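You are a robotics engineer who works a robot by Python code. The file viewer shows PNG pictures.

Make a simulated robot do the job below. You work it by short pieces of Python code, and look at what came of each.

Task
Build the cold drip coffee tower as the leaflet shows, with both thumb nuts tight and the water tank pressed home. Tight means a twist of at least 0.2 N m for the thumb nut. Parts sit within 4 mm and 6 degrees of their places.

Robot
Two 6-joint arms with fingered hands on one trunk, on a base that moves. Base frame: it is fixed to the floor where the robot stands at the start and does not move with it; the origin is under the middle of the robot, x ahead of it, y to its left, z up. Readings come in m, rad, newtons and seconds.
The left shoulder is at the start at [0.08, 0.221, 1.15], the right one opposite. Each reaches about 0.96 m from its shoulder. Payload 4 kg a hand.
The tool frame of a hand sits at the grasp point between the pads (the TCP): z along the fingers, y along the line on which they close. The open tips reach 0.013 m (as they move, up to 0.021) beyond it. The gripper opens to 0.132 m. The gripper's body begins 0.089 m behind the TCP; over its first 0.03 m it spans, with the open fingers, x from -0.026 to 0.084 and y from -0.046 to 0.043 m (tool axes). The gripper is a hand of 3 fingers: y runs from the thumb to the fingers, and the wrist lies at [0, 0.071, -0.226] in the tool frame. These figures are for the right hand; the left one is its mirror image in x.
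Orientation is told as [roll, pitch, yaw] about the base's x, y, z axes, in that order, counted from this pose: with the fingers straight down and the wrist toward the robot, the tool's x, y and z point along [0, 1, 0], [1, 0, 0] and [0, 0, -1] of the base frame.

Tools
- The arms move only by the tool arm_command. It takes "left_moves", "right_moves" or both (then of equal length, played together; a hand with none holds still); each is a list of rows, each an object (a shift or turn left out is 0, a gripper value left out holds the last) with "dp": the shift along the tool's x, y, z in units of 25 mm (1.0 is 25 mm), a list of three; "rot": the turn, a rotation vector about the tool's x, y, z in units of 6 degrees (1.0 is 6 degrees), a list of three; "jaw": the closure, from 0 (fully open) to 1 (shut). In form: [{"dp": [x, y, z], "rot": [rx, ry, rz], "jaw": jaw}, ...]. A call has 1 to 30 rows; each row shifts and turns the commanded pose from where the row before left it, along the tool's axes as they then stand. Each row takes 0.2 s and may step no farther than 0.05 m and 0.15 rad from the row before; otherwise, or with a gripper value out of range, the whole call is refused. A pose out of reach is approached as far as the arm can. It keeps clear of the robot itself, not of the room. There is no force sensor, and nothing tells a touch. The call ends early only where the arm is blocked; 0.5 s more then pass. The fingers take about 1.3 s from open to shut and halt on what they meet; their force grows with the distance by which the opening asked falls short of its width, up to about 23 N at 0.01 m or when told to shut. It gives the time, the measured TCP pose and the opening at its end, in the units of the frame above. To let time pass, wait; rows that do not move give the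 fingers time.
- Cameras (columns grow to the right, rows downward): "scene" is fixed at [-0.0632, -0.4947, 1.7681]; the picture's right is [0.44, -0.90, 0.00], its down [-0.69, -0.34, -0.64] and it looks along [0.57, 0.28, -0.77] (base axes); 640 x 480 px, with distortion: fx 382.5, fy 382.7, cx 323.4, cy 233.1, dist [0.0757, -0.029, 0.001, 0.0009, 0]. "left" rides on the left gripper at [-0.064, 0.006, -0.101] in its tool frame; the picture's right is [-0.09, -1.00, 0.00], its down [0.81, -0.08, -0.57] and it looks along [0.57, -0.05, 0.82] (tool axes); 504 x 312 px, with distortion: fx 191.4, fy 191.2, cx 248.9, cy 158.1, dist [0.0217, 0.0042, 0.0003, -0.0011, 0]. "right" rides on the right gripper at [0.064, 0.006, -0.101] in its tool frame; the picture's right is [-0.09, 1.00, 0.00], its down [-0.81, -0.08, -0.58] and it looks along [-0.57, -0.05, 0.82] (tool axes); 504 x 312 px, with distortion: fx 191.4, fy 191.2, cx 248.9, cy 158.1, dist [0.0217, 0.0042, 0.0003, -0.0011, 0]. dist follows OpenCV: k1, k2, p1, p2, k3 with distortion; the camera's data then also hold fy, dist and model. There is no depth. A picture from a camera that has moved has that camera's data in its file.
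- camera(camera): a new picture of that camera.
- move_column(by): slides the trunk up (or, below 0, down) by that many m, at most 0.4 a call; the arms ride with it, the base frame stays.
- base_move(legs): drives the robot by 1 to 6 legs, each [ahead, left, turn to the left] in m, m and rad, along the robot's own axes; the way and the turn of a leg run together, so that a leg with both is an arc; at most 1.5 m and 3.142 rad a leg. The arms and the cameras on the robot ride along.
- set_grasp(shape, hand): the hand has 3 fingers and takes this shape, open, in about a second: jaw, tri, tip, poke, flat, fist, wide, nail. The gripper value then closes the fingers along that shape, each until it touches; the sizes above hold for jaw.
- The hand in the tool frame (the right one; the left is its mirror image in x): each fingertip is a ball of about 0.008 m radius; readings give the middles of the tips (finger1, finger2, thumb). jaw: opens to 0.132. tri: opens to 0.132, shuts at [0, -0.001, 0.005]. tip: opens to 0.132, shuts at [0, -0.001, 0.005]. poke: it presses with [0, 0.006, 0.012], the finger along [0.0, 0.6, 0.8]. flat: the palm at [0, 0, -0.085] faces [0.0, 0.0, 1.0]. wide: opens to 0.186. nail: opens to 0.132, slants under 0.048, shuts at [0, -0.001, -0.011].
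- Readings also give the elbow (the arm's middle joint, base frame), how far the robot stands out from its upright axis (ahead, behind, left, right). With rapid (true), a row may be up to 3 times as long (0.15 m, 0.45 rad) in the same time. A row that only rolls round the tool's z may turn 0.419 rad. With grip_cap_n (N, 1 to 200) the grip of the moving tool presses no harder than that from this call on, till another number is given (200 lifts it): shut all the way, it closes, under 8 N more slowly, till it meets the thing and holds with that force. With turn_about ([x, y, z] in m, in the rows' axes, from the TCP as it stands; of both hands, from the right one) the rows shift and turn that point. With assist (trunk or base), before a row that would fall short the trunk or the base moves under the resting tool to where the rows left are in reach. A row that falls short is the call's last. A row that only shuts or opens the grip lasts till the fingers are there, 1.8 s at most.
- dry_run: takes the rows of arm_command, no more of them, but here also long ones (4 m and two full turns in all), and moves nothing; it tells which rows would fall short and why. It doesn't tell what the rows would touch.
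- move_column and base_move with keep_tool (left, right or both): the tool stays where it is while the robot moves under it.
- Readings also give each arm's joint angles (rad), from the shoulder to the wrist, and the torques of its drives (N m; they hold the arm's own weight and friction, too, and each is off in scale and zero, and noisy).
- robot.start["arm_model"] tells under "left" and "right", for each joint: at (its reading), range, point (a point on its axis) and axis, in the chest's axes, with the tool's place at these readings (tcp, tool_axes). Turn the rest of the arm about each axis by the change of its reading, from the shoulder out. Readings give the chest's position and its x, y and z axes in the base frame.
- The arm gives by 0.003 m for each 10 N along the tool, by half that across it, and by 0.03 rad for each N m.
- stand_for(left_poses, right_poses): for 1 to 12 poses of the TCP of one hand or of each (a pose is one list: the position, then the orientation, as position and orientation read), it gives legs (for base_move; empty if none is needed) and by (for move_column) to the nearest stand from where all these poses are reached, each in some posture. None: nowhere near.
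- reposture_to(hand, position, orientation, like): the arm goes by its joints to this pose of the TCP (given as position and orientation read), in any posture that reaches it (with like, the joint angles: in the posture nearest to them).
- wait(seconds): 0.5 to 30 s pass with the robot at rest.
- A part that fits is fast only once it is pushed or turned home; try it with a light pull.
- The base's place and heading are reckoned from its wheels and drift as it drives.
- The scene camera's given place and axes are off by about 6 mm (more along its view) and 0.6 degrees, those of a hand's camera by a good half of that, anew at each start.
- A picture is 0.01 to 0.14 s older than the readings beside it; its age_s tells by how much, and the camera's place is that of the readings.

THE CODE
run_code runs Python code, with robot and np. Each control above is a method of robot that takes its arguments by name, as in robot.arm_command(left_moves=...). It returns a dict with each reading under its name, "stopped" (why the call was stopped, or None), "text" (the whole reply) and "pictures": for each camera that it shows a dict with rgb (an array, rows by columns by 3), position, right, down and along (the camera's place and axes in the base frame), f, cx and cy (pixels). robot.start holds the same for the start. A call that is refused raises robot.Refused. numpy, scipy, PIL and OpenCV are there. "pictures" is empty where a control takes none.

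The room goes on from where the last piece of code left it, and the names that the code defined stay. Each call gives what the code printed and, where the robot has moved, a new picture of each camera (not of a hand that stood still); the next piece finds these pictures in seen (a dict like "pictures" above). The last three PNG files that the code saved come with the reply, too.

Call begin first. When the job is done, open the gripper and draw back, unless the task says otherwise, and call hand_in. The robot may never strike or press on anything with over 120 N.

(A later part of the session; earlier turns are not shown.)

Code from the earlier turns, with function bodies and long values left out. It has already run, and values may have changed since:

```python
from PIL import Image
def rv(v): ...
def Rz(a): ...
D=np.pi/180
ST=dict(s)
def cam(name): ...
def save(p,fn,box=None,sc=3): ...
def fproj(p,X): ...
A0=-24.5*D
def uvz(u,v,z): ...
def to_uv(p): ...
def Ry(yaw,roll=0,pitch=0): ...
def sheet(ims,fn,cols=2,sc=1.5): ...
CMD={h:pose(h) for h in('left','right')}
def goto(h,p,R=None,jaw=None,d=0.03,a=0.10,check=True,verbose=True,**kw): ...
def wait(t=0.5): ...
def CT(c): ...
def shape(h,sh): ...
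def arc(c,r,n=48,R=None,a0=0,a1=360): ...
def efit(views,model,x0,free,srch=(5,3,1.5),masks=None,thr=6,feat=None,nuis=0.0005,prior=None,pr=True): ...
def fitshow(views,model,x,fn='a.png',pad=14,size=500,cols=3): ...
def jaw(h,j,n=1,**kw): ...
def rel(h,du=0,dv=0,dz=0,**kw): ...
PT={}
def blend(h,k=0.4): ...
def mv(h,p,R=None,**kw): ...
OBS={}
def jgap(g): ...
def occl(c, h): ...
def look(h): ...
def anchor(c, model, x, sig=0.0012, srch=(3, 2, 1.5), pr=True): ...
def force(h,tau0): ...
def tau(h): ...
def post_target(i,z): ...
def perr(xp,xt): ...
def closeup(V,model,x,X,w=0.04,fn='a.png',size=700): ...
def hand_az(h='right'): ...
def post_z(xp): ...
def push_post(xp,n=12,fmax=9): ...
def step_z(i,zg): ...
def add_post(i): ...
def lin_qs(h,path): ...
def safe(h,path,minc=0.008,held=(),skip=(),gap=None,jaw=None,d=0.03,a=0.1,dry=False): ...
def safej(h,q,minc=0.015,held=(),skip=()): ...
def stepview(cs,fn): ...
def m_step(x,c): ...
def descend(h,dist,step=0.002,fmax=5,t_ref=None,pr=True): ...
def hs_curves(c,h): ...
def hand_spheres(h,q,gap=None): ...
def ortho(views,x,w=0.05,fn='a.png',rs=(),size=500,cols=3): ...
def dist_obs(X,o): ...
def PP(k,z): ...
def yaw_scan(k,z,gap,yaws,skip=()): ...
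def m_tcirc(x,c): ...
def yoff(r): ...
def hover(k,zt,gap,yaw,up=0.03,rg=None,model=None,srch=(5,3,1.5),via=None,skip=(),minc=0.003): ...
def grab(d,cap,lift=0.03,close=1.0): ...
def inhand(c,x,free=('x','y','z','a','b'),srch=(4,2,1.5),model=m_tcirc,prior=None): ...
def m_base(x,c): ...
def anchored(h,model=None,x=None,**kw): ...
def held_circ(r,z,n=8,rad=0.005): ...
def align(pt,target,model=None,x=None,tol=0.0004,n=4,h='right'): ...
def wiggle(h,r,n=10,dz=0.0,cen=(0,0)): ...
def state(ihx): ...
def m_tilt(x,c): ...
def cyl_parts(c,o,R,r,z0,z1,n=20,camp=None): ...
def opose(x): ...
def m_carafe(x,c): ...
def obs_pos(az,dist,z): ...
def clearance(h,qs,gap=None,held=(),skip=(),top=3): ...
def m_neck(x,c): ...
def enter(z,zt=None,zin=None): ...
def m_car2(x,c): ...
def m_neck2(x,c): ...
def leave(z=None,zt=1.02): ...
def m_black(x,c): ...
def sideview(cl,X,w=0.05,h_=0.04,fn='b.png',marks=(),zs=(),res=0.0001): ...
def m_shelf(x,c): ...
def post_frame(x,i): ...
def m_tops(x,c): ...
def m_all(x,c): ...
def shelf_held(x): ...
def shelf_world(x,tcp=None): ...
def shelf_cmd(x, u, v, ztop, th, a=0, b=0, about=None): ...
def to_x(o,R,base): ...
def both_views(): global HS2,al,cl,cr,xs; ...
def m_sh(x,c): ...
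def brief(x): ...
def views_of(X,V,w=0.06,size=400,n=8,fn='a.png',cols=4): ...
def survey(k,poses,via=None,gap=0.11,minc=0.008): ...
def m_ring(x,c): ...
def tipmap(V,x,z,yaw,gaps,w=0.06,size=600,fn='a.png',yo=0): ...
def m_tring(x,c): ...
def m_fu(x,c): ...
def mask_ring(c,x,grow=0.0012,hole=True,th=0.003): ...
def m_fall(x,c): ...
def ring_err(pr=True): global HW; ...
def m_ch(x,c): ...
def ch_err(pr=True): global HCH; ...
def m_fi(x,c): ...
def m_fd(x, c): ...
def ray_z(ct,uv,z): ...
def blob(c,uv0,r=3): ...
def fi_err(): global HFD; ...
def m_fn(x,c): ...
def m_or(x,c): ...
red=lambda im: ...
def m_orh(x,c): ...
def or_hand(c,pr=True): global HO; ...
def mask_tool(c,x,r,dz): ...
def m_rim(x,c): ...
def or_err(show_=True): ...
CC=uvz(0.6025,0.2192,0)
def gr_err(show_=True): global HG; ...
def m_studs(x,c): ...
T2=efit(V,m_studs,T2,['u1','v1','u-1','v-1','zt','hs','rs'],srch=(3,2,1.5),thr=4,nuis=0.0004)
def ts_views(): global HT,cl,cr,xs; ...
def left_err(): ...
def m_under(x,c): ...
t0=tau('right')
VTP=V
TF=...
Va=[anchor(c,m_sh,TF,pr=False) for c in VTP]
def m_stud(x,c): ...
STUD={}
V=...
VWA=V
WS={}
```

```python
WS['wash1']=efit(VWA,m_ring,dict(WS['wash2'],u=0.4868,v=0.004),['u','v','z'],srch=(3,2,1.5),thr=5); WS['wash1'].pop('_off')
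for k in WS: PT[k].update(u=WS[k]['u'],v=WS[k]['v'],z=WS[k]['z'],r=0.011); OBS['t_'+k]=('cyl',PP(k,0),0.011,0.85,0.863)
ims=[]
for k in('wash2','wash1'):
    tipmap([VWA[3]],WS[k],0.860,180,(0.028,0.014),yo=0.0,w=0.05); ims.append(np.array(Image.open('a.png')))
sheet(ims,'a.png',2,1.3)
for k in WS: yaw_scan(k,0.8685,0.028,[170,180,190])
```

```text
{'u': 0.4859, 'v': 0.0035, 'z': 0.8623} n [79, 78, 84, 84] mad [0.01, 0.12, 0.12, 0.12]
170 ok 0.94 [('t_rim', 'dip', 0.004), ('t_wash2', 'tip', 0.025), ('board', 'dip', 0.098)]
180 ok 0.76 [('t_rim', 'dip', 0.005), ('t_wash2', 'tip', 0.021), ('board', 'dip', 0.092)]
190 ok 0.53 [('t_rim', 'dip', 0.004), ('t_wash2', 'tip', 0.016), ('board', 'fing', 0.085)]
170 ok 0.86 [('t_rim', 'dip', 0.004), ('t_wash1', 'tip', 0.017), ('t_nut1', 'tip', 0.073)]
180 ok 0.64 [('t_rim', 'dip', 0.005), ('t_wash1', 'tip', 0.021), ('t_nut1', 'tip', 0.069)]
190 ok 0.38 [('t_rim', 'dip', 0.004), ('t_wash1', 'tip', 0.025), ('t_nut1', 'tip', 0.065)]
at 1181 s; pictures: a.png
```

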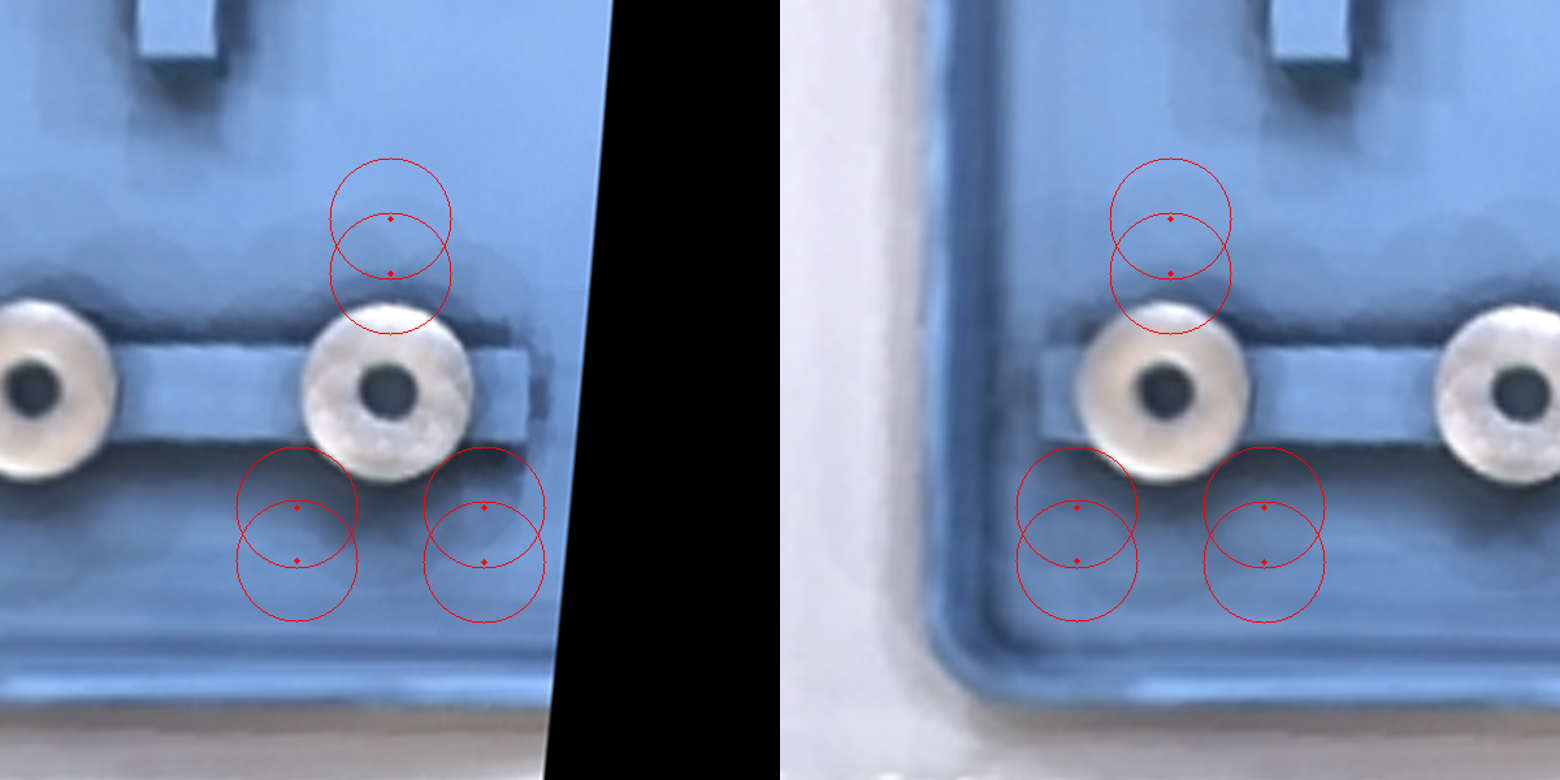

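```python
def pick_flat(k,x0,yaw,gap,pt,ztool,cap,lift=0.02,up=0.017,zok=0.0015,via=None,fmax=2.0):
    R=Ry(yaw); zt=x0['z']+ztool
    safe('right',(via or [])+[(PP(k,zt+0.05)-R@pt,R)],jaw=jgap(gap),skip=('t_'+k,),minc=0.004,d=0.025); jaw('right',jgap(gap),2)
    safe('right',[(PP(k,zt+up)-R@pt,R)],minc=0.002,skip=('t_'+k,),d=0.015); wait(0.6)
    for i in range(2):
        c=look('right'); x2=efit([c],m_ring,x0,['u','v','z'],thr=4,srch=(4,2,1.5),prior=dict(z=0.0007)); d=uvz(x2['u'],x2['v'],x2['z']+ztool)-R@pt-c['tcp'][0]; print(to_uv(d)*1e3)
        goto('right',CMD['right'][0]+[0.8*d[0],0.8*d[1],-0.003],verbose=False); wait(0.5)
    t0=tau('right'); dz=-d[2]-0.003
    ok=descend('right',dz,dz/5+1e-5,fmax,t0); c1=look('right'); ct=CT(c1); ct['mask']=None
    H=efit([ct],m_tring,dict(x=pt[0],y=pt[1],z=ztool,r=x0['r'],ri=x0['ri'],a=0,b=0),['x','y','z'],srch=(3,2,1.5),thr=4,prior=dict(z=0.001)); fitshow([ct],m_tring,H,'c.png',pad=30,size=600)
    if H['z']>ztool+zok or abs(H['x']-pt[0])>0.0018: print('NOT closing'); return H,[c1]
    jaw('right',1.0,4,grip_cap_n=cap); wait(0.5); c2=look('right'); rel('right',0,0,lift,d=0.005); wait(0.5); c3=look('right'); print(ST['right_fingertips'])
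    sheet([c['rgb'][85:185,185:305] for c in(c1,c2,c3)],'b.png',3,5); return H,[c1,c2,c3]
HWA,cs=pick_flat('wash1',WS['wash1'],180,0.028,np.array([0,0.0003,0]),0.005,4)
```

```text
[('t_rim', 'tip', 0.043), ('counter', 'tip', 0.054), ('t_wash2', 'tip', 0.063)] margin 0.68
r uvz [0.4882 0.0055 0.9184] rpy [  -0.1    0.3 -179.9] gap 0.0488 q [-0.7  -0.14  1.74 -0.5  -1.08 -2.31] res [1.9 2.  1.1] [ 0.11 -0.34  0.06]
gap 0.0281 [[0.0125, 0.0211, 0.0048], [-0.0113, 0.0225, 0.0046], [-0.0006, -0.0228, 0.0044]]
[('t_rim', 'tip', 0.016), ('counter', 'tip', 0.021), ('t_wash2', 'tip', 0.025)] margin 0.71
r uvz [0.485  0.0027 0.8828] rpy [  -0.1    0.3 -179.9] gap 0.0278 q [-0.7  -0.14  1.64 -0.52 -0.99 -2.26] res [-1.3 -0.9 -1.5] [ 0.06 -0.34  0.12]
{'u': 0.4855, 'v': 0.0041, 'z': 0.8626} n [83] mad [0.13]
[  1.1875   0.5698 -15.8947]
{'u': 0.4852, 'v': 0.0038, 'z': 0.8624} n [78] mad [0.14]
[  0.0701   0.2093 -12.3326]
down 1.9 z 0.8778 F [ 0.1 -0.1 -0.4] res [-0.9 -1.3  2. ]
down 3.8 z 0.8762 F [-0.5 -0.1  0. ] res [-1.2  0.1  2.2]
down 5.6 z 0.8737 F [ 0.4  0.1 -1.7] res [-0.9 -0.6  1.6]
down 7.5 z 0.8703 F [ 0.3  0.2 -1.3] res [-1.1 -0.5  0.1]
down 9.3 z 0.8697 F [ 0.   0.  -0.7] res [-1.2 -1.1  1.3]
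{'x': 0.0, 'y': -0.0, 'z': 0.006} n [84] mad [0.23]
gap 0.0137 [[0.0121, 0.014, 0.0042], [-0.0121, 0.0138, 0.0047], [-0.0002, -0.0169, 0.0032]]
r uvz [0.4848 0.0029 0.8909] rpy [  -0.1    0.3 -179.9] gap 0.0 q [-0.7  -0.14  1.66 -0.52 -1.01 -2.27] res [-2.  -0.9  2.5] [ 0.03 -0.21  0.07]
[[0.0118, 0.0041, 0.0054], [-0.0119, 0.0043, 0.0048], [0.0004, -0.0052, 0.004]]
at 1197 s; pictures: scene, right, c.png, b.png
```

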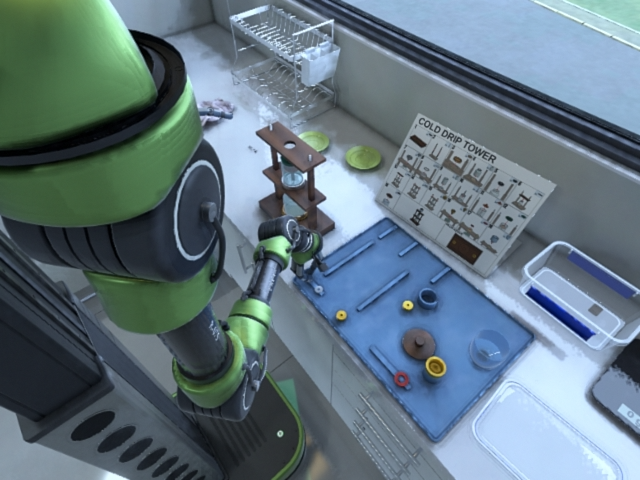

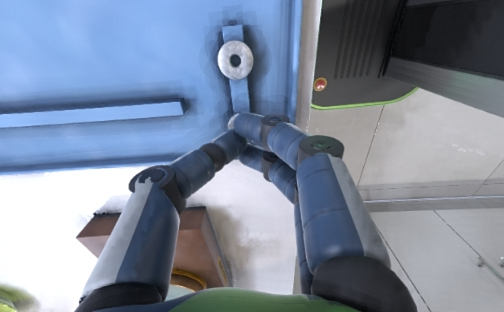

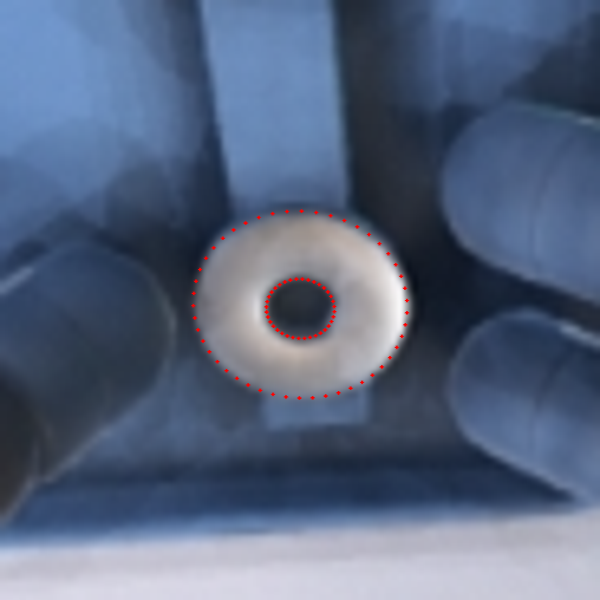

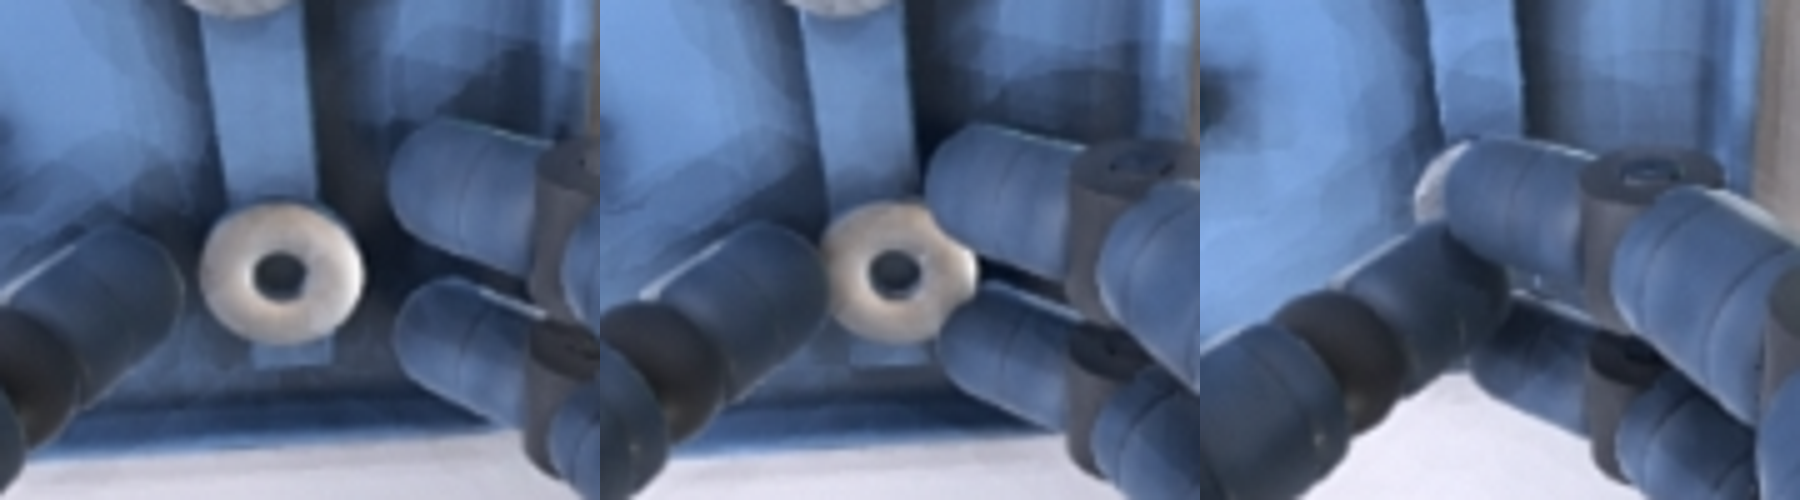

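```python
jaw('right',jgap(0.05),2); wait(0.5); c=look('right'); x2=efit([c],m_ring,WS['wash1'],['u','v','z'],thr=4,srch=(4,2,1.5),prior=dict(z=0.0007)); fitshow([c],m_ring,x2,'a.png',pad=35,size=600)
for c in cs[:2]:
    ct=CT(c); ct['mask']=None; H=efit([ct],lambda x,c:[m_tring(x,c)[1],arc(np.array([x['x'],x['y'],x['z']]),0.011,24,None,-40,10),arc(np.array([x['x'],x['y'],x['z']]),0.011,24,None,150,220)],HWA,['x','y'],srch=(3,2,1.5),thr=4)
```

```text
gap 0.0484 [[0.012, 0.0336, 0.0057], [-0.0121, 0.0329, 0.0061], [-0.0001, -0.0339, 0.004]]
{'u': 0.4858, 'v': 0.0033, 'z': 0.8629} n [84] mad [0.14]
{'x': 0.0001, 'y': -0.0001} n [84] mad [0.25]
{'x': 0.0002, 'y': 0.0019} n [84] mad [0.25]
at 1201 s; pictures: scene, right, a.png
```

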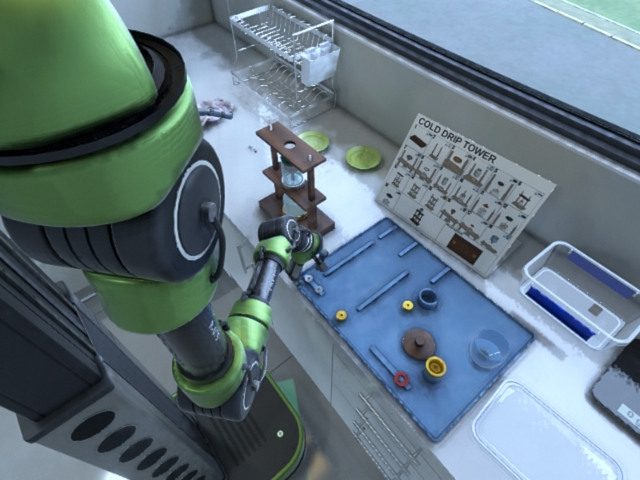

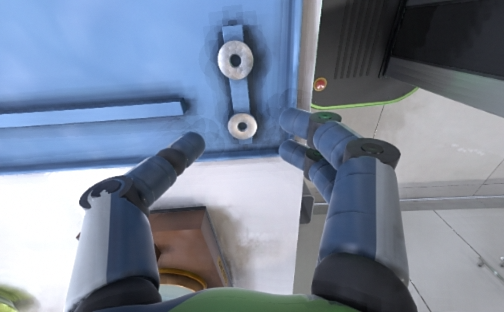

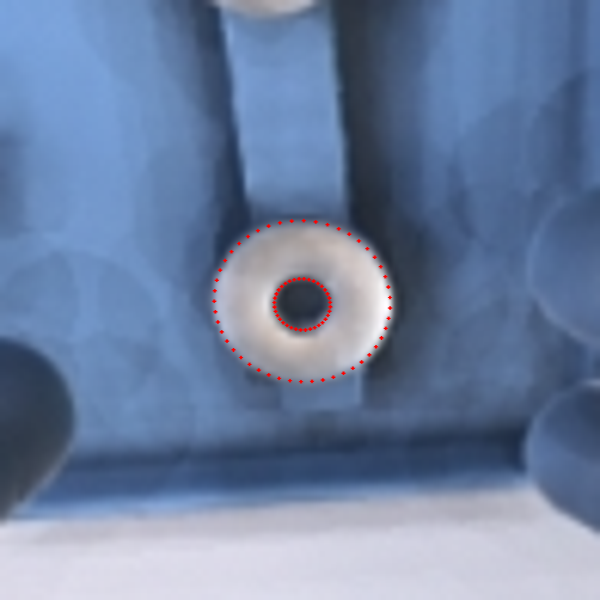

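```python
PT['wash1'].update(u=x2['u'],v=x2['v'])
R=Ry(180)@rv([-2*D,0,0]); print(to_uv(R@[0,-0.015,0]))
pt=np.array([0,0.001,0.005])
goto('right',PP('wash1',0.8626+0.014)-R@pt,R,jaw=jgap(0.028),d=0.01,verbose=False); jaw('right',jgap(0.028),2); wait(0.5)
c=look('right'); x2=efit([c],m_ring,WS['wash1'],['u','v','z'],thr=4,srch=(4,2,1.5),prior=dict(z=0.0007)); d=uvz(x2['u'],x2['v'],x2['z'])-R@pt-c['tcp'][0]; print(to_uv(d)*1e3)
goto('right',CMD['right'][0]+[0.8*d[0],0.8*d[1],d[2]+0.004],d=0.005,verbose=False); wait(0.5); t0=tau('right')
descend('right',0.008,0.001,2.0,t0); c1=look('right'); ct=CT(c1); ct['mask']=None
H=efit([ct],m_tring,dict(HWA,y=0.001,z=0.004),['x','y','z'],srch=(3,2,1.5),thr=4); fitshow([ct],m_tring,H,'c.png',pad=30,size=600)
```

```text
[ 0.015  -0.     -0.0005]
gap 0.0287 [[0.0119, 0.0215, 0.0053], [-0.0113, 0.0213, 0.005], [0.0001, -0.0228, 0.004]]
{'u': 0.4869, 'v': 0.0042, 'z': 0.8626} n [80] mad [0.24]
[  0.9258   0.8456 -15.6015]
down 1.0 z 0.8703 F [ 0.8  0.3 -1.7] res [-0.2 -1.6  1.3]
down 2.0 z 0.8699 F [ 0.3  0.5 -1.7] res [-0.6 -1.3  1.9]
down 3.0 z 0.8692 F [-1.   1.4 -2.7] res [-1.1  0.2  2.2]
{'x': 0.0007, 'y': 0.0003, 'z': 0.0057} n [84] mad [0.24]
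at 1208 s; pictures: scene, right, c.png
```

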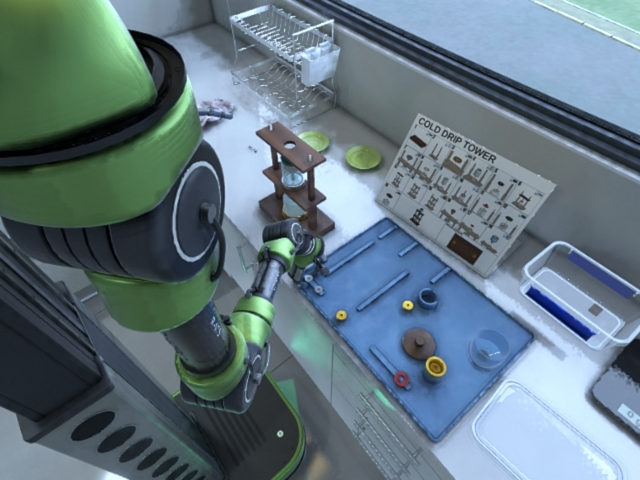

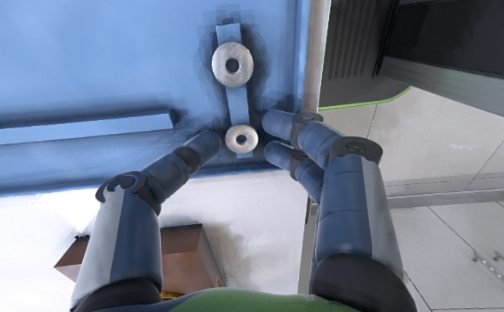

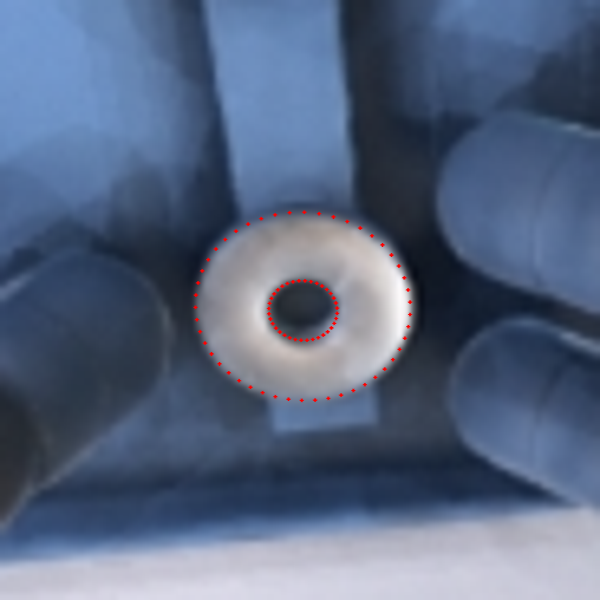

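```python
rel('right',0,0,0.0008,verbose=False)
jaw('right',1.0,4,grip_cap_n=8); wait(1.0); print(ST['right_fingertips'],force('right',t0)); L=[look('right')]
for dz in(0.002,0.003,0.01):
    rel('right',0,0,dz,d=0.003,verbose=False); wait(0.5); print(ST['right_fingertips']); L.append(look('right'))
    if ST['right_finger_gap']<0.006: break
sheet([c['rgb'][85:185,185:305] for c in L],'b.png',4,4)
```

```text
gap 0.0125 [[0.0124, 0.0129, 0.0043], [-0.0121, 0.0132, 0.0053], [0.0004, -0.0153, 0.004]]
[[0.0124, 0.0129, 0.0043], [-0.0121, 0.0132, 0.0053], [0.0004, -0.0153, 0.004]] [ 1.2  0.3 -2.6]
[[0.0121, 0.0125, 0.0043], [-0.0119, 0.0105, 0.0038], [0.0002, -0.0137, 0.0029]]
[[0.0125, 0.0113, 0.0043], [-0.0126, 0.0103, 0.0048], [0.0003, -0.0125, 0.0034]]
[[0.0125, 0.0113, 0.0043], [-0.0114, 0.0109, 0.0044], [-0.0005, -0.0124, 0.0039]]
at 1216 s; pictures: scene, right, b.png
```

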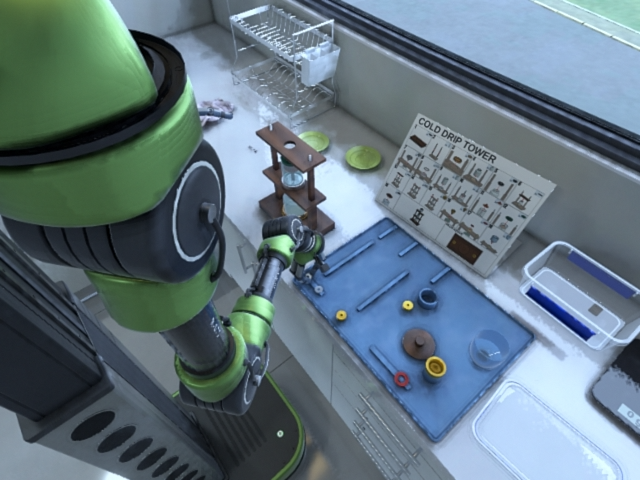

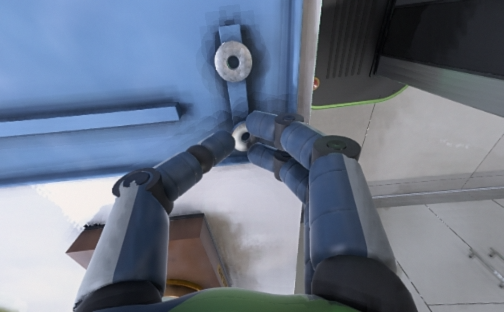

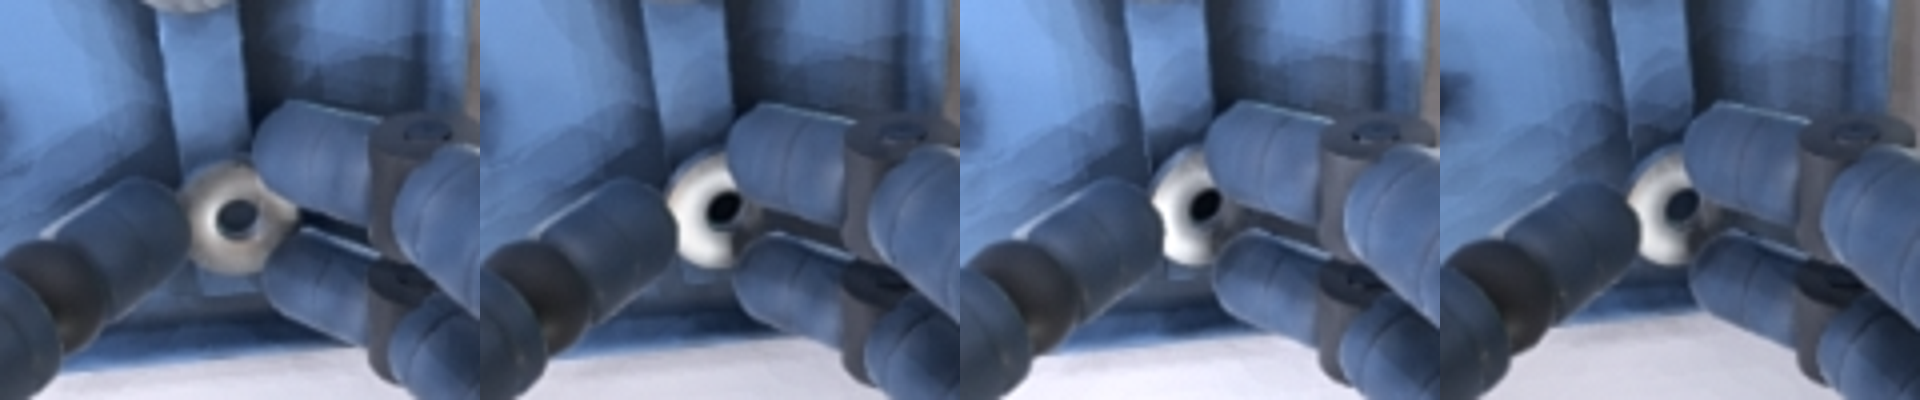

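```python
rel('right',0.001,0,-0.011,d=0.004,verbose=False); wait(0.5); L=[look('right')]; t1=tau('right')
descend('right',0.003,0.001,1.5,t1); L.append(look('right'))
jaw('right',jgap(0.026),3); wait(0.5); L.append(look('right')); rel('right',0,0,0.03,d=0.01,verbose=False); wait(0.5); c=look('right'); L.append(c)
sheet([c['rgb'][75:185,185:305] for c in L],'b.png',4,4)
x2=efit([c],m_ring,WS['wash1'],['u','v','z'],thr=4,srch=(4,2,1.5),prior=dict(z=0.0007))
```

```text
down 1.0 z 0.8739 F [ 0.7  0.5 -1.2] res [-0.7 -0.4  3.1]
down 2.0 z 0.8737 F [ 0.8 -0.1 -3.5] res [-0.7 -0.4  3.9]
gap 0.0266 [[0.0122, 0.0221, 0.0049], [-0.0123, 0.0207, 0.0046], [0.0, -0.0216, 0.0041]]
{'u': 0.4829, 'v': 0.003, 'z': 0.8624} n [52] mad [0.53]
at 1224 s; pictures: scene, right, b.png
```

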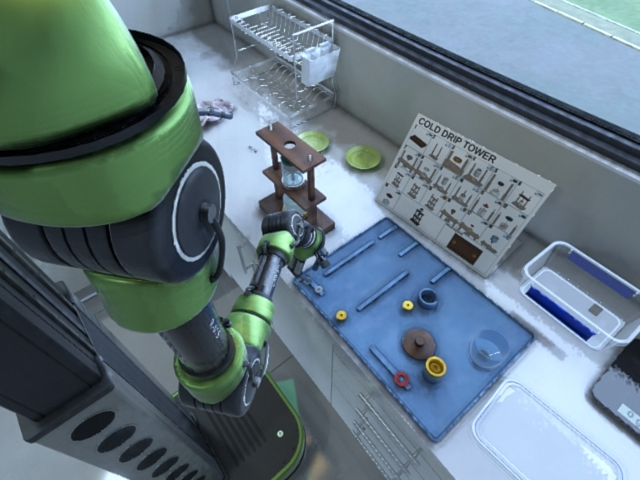

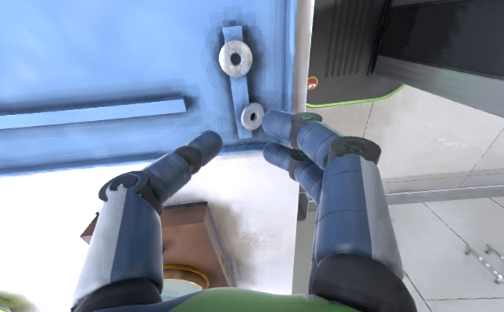

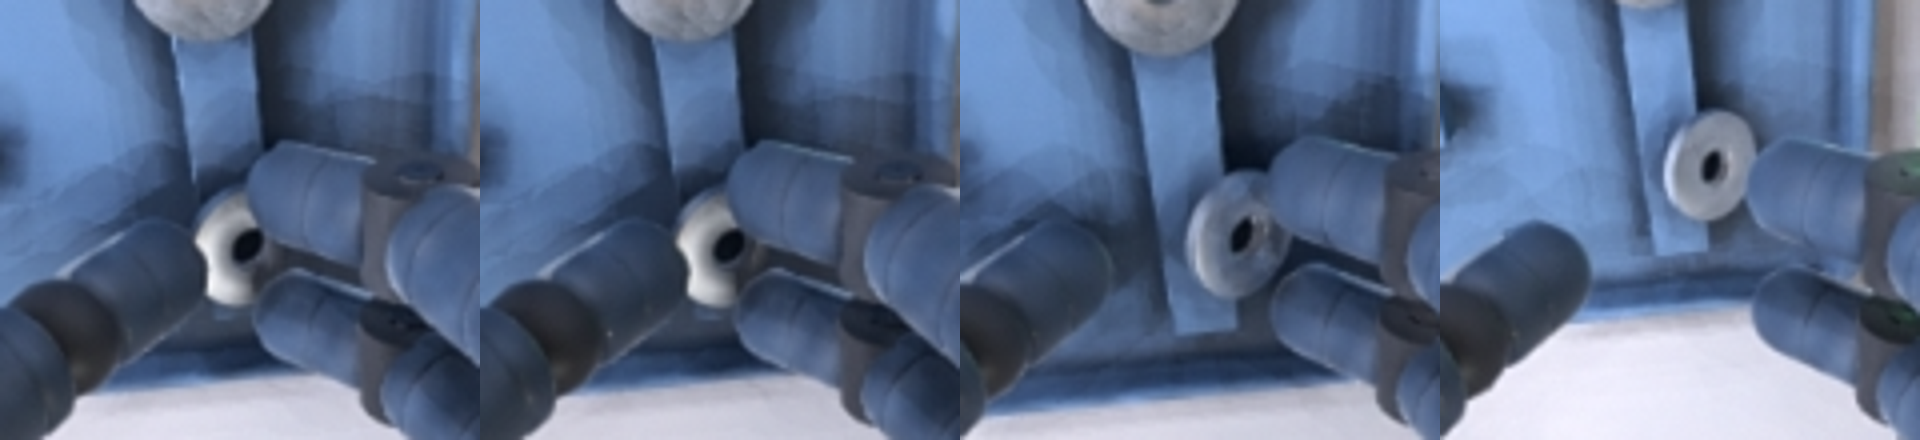

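```python
mv('right',PP('wash2',0.915),Ry(170),d=0.015,verbose=False)
shape('right','poke'); wait(0.5); print(ST['right_fingertips']); c=look('right'); save(c,'a.png',sc=2.5)
def m_wt(x,c):
    o,R=opose(x); return [arc(o,0.011,36,R),arc(o,0.0035,16,R)]
W1=efit([L[-1]],m_wt,dict(u=0.4785,v=0.003,z=0.862,a=0,b=-0.6),['u','v','z','a','b'],srch=(3,2,1.5),thr=4,prior=dict(z=0.001)); fitshow([L[-1]],m_wt,W1,'b.png',pad=20,size=500)
```

```text
poke 0.0002 [[0.0121, 0.014, -0.02], [-0.0123, 0.0128, -0.0203], [-0.0001, 0.025, -0.0124]]
[[0.0121, 0.014, -0.02], [-0.0126, 0.0145, -0.0208], [0.0003, 0.0261, -0.0132]]
{'u': 0.4773, 'v': 0.0009, 'z': 0.8616, 'a': 0.0354, 'b': -0.6833} n [35] mad [0.17]
at 1227 s; pictures: scene, right, a.png, b.png
```

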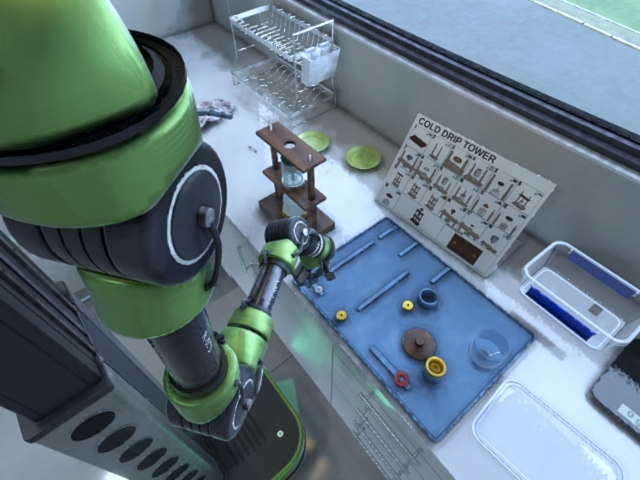

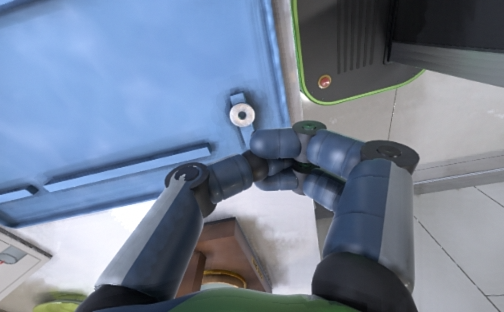

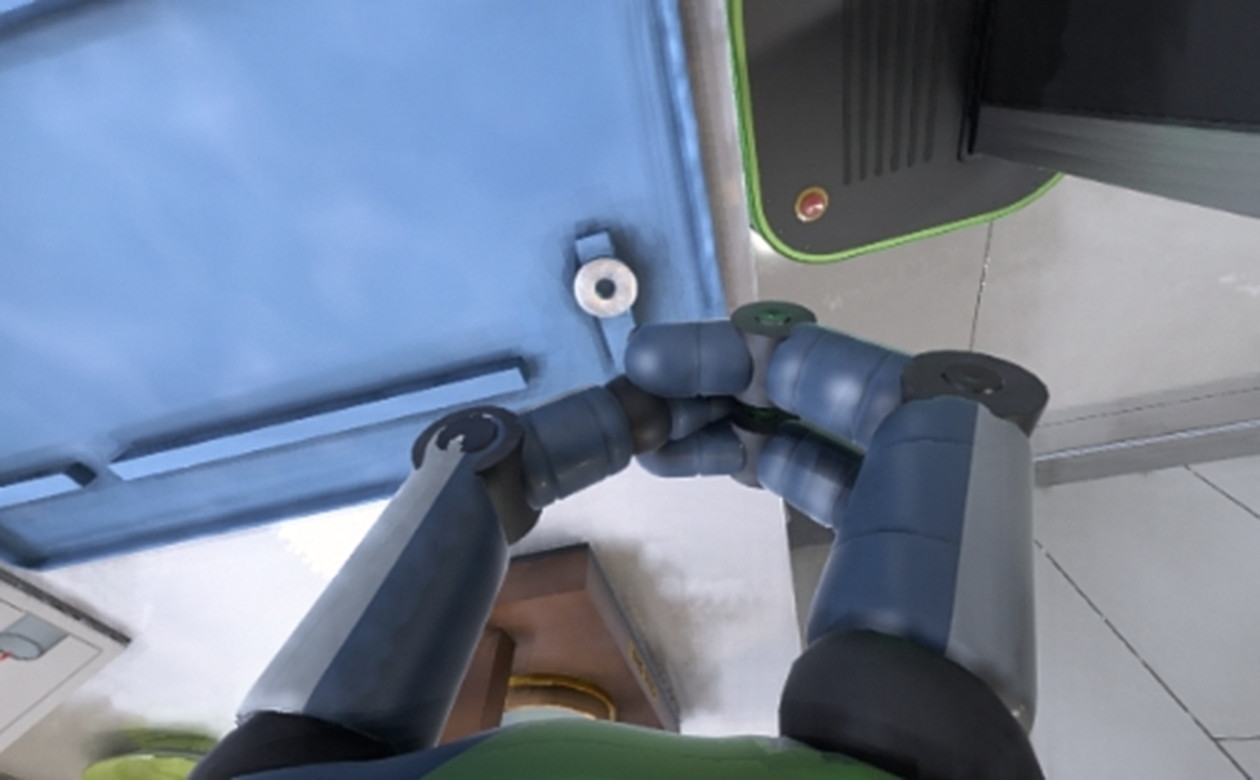

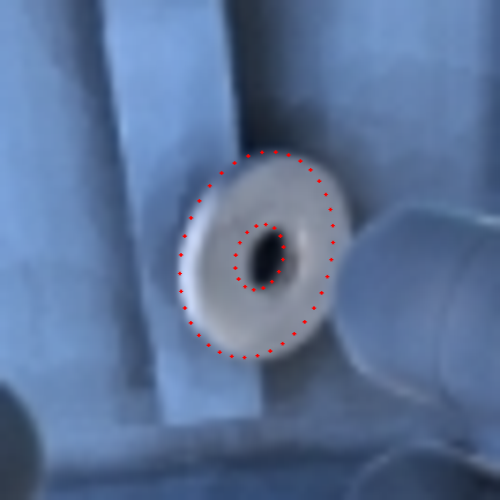

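```python
shape('right','jaw'); jaw('right',0.0,2,grip_cap_n=200); shape('right','poke'); wait(1.0); print(ST['right_fingertips']); im1=cam('right')
jaw('right',0.0,3); im2=cam('right'); sheet([im1,im2],'a.png',2,1.8)
```

```text
jaw 0.1301 [[0.0116, 0.0682, 0.0066], [-0.0114, 0.0673, 0.0067], [0.001, -0.0668, 0.0082]]
gap 0.1309 [[0.012, 0.0736, 0.005], [-0.0119, 0.0735, 0.0046], [0.0005, -0.0752, 0.0041]]
poke 0.0 [[0.0125, 0.0137, -0.0208], [-0.0123, 0.0122, -0.0207], [0.0002, 0.0265, -0.0119]]
[[0.0122, 0.014, -0.0215], [-0.0126, 0.0132, -0.0222], [0.0002, 0.0265, -0.0143]]
gap 0.0 [[0.0122, 0.014, -0.0215], [-0.0126, 0.0132, -0.0222], [0.0002, 0.0265, -0.0143]]
at 1232 s; pictures: scene, a.png
```

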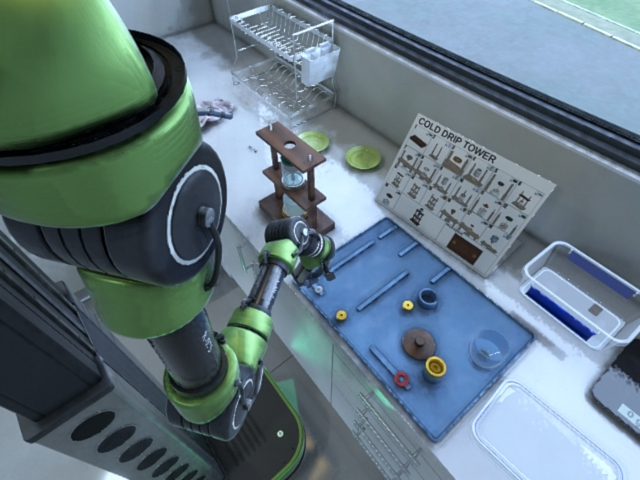

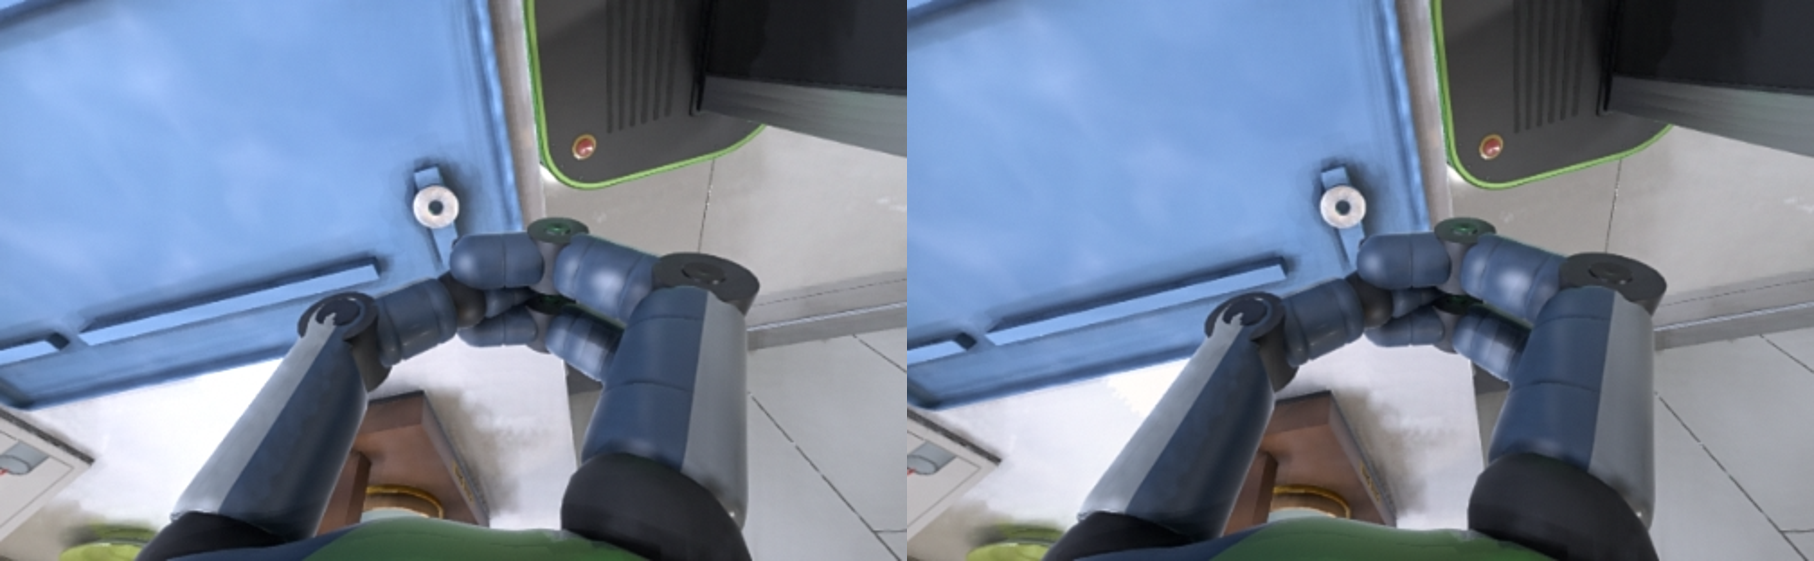

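```python
shape('right','nail'); jaw('right',jgap(0.032),2,grip_cap_n=5); wait(0.5); print(ST['right_fingertips'])
mv('right',uvz(0.555,-0.09,0.90),Ry(178),d=0.02,verbose=False); mv('right',uvz(0.555,-0.09,0.866),d=0.01,verbose=False); wait(0.5); t0=tau('right')
descend('right',0.02,0.0015,2.0,t0); c=look('right'); c['mask']=None
x2=efit([c],m_ring,WS['wash2'],['u','v','z'],thr=4,srch=(4,2,1.5),prior=dict(z=0.0007)); print(c['tcp'][0][2],ST['right_fingertips']); save(c,'a.png',(120,60,400,240),4.5); save(cam('scene'),'s.png',(300,240,400,320),9)
```

```text
nail 0.1316 [[0.0123, 0.0711, 0.007], [-0.0125, 0.0715, 0.0063], [0.0002, -0.0679, 0.0072]]
gap 0.0319 [[0.0118, 0.0246, -0.0113], [-0.0122, 0.0234, -0.0117], [0.0001, -0.0241, -0.0135]]
[[0.0118, 0.0237, -0.01], [-0.0116, 0.0244, -0.0102], [-0.0006, -0.0252, -0.0126]]
down 1.5 z 0.8641 F [-0.4 -0.2  0.8] res [-1.1 -0.7 -0. ]
down 3.0 z 0.863 F [-0.4 -0.1  0.6] res [-0.5 -0.2  0.4]
down 4.5 z 0.8612 F [ 0.8 -0.2 -1.8] res [-0.6  0.3  0.1]
down 6.0 z 0.859 F [ 0.2 -0.2 -0. ] res [-1.2 -0.8 -0.6]
down 7.5 z 0.8595 F [ 0.  -0.5  0.1] res [0.1 0.5 1.4]
down 9.0 z 0.856 F [ 0.3 -0.3  0.2] res [-0.7 -0.3 -0.6]
down 10.5 z 0.8559 F [-0.7 -0.1  1.4] res [-0.3 -0.8  0.8]
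down 12.0 z 0.8543 F [ 0.9  0.  -2.4] res [-0.5 -0.   0.7]
{'u': 0.4879, 'v': -0.044, 'z': 0.863} n [46] mad [0.37]
0.8545640589226005 [[0.0118, 0.0237, -0.01], [-0.0116, 0.0244, -0.0102], [-0.0006, -0.0252, -0.0126]]
at 1248 s; pictures: scene, right, a.png, s.png
```

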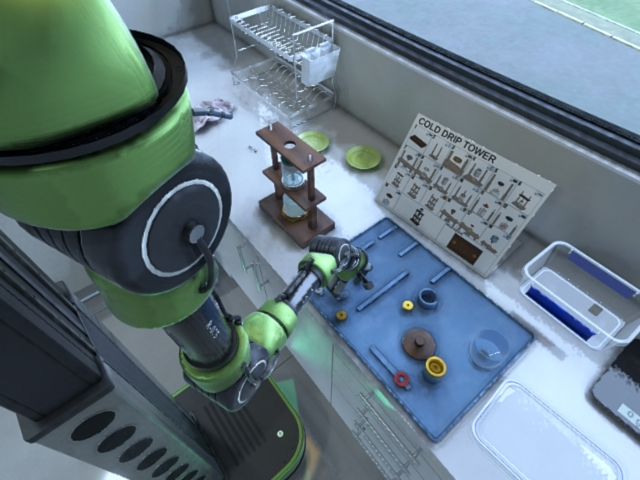

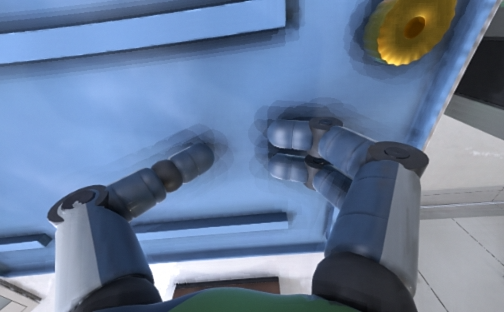

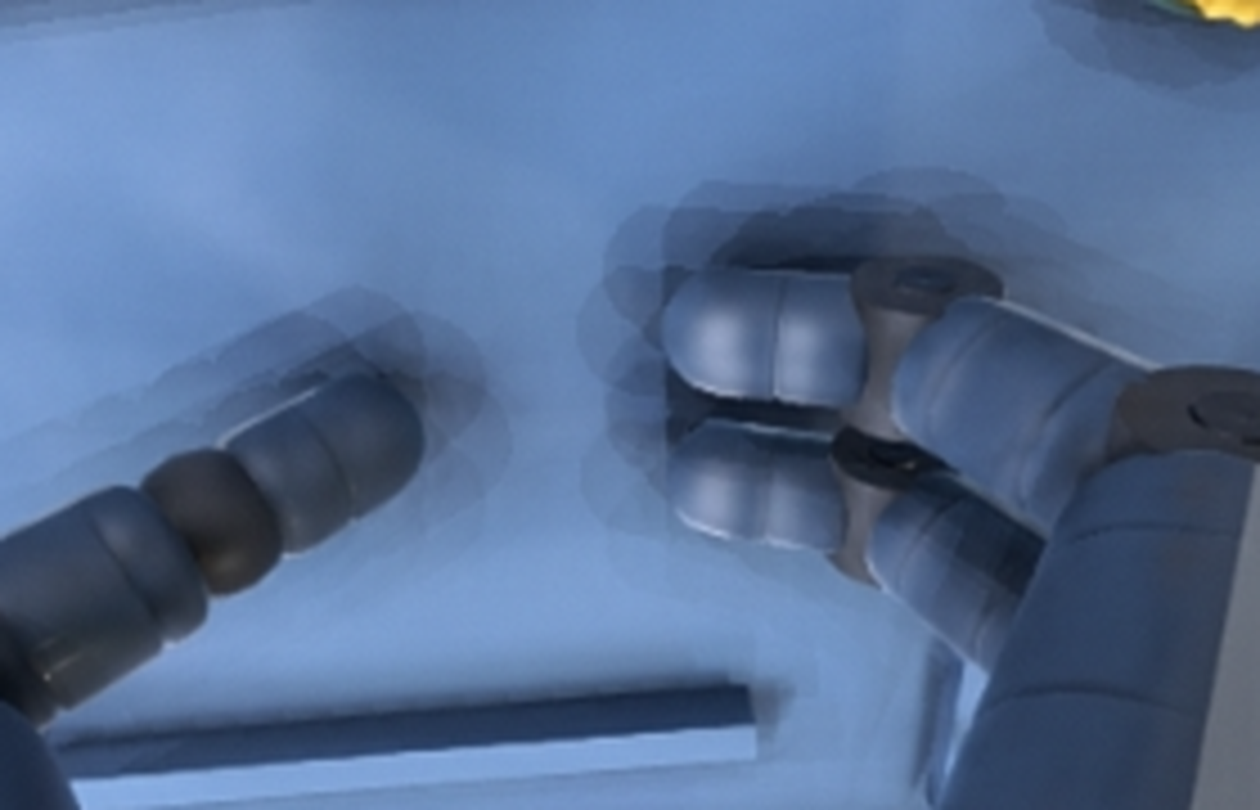

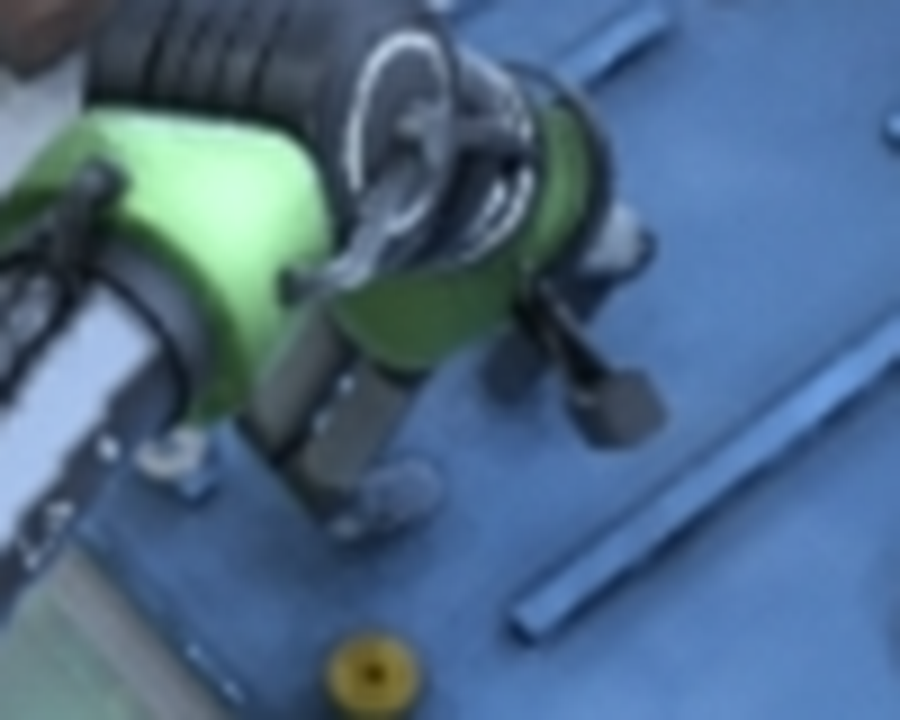

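```python
rel('right',0,0,0.04,d=0.015,verbose=False); blend('right'); shape('right','jaw'); jaw('right',jgap(0.03),2,grip_cap_n=5)
R=Ry(180)@rv([-2*D,0,0]); pt=np.array([0,-0.0008,0.005])
safe('right',[(PP('wash2',0.90)-R@pt,R),(PP('wash2',0.8626+0.014)-R@pt,R)],minc=0.002,skip=('t_wash2',),d=0.015); wait(0.5)
for i in range(2):
    c=look('right'); x2=efit([c],m_ring,WS['wash2'],['u','v','z'],thr=4,srch=(4,2,1.5),prior=dict(z=0.0007)); d=uvz(x2['u'],x2['v'],x2['z'])-R@pt-c['tcp'][0]; print(to_uv(d)*1e3)
    goto('right',CMD['right'][0]+[0.8*d[0],0.8*d[1],-0.004 if i==0 else d[2]+0.003],d=0.005,verbose=False); wait(0.5)
t0=tau('right')
def wash_tool(c,H,free='xyz'):
    ct=CT(c); ct['mask']=None; H=efit([ct],m_tring,H,list(free),srch=(3,2,1.5),thr=4); fitshow([ct],m_tring,H,'c.png',pad=30,size=600); return H
for i in range(5):
    descend('right',0.001,0.001,9,t0); c1=look('right'); H=wash_tool(c1,dict(HWA,y=-0.0008,z=0.006))
    if H['z']<0.0062: break
```

```text
jaw 0.131 [[0.0123, 0.0732, 0.0054], [-0.0123, 0.0733, 0.0065], [-0.0001, -0.0712, 0.0052]]
gap 0.0289 [[0.0119, 0.0224, 0.0067], [-0.0122, 0.0229, 0.0048], [0.0002, -0.0243, 0.0043]]
[('t_rim', 'tip', 0.013), ('counter', 'tip', 0.018), ('t_wash1', 'tip', 0.025)] margin 0.42
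r uvz [ 0.4851 -0.0425  0.881 ] rpy [  0.4  -1.9 179.8] gap 0.0286 q [-0.58 -0.19  1.68 -0.43 -0.96 -2.41] res [ 0.1 -0.7 -0.6] [-0.4  -0.05 -0.21]
{'u': 0.4857, 'v': -0.0419, 'z': 0.8634} n [81] mad [0.23]
[  0.3023   0.1042 -12.8421]
{'u': 0.4851, 'v': -0.0416, 'z': 0.8628} n [82] mad [0.25]
[-0.5895 -0.2912 -9.2675]
down 1.0 z 0.8706 F [ 0.4  0.4 -0.9] res [-2.5  1.4  0.5]
{'x': 0.0007, 'y': -0.0014, 'z': 0.0066} n [82] mad [0.25]
down 1.0 z 0.8701 F [ 0.9 -0.2 -2.2] res [-2.7  1.6  1. ]
{'x': 0.0009, 'y': -0.0016, 'z': 0.006} n [83] mad [0.25]
at 1260 s; pictures: scene, right, c.png
```

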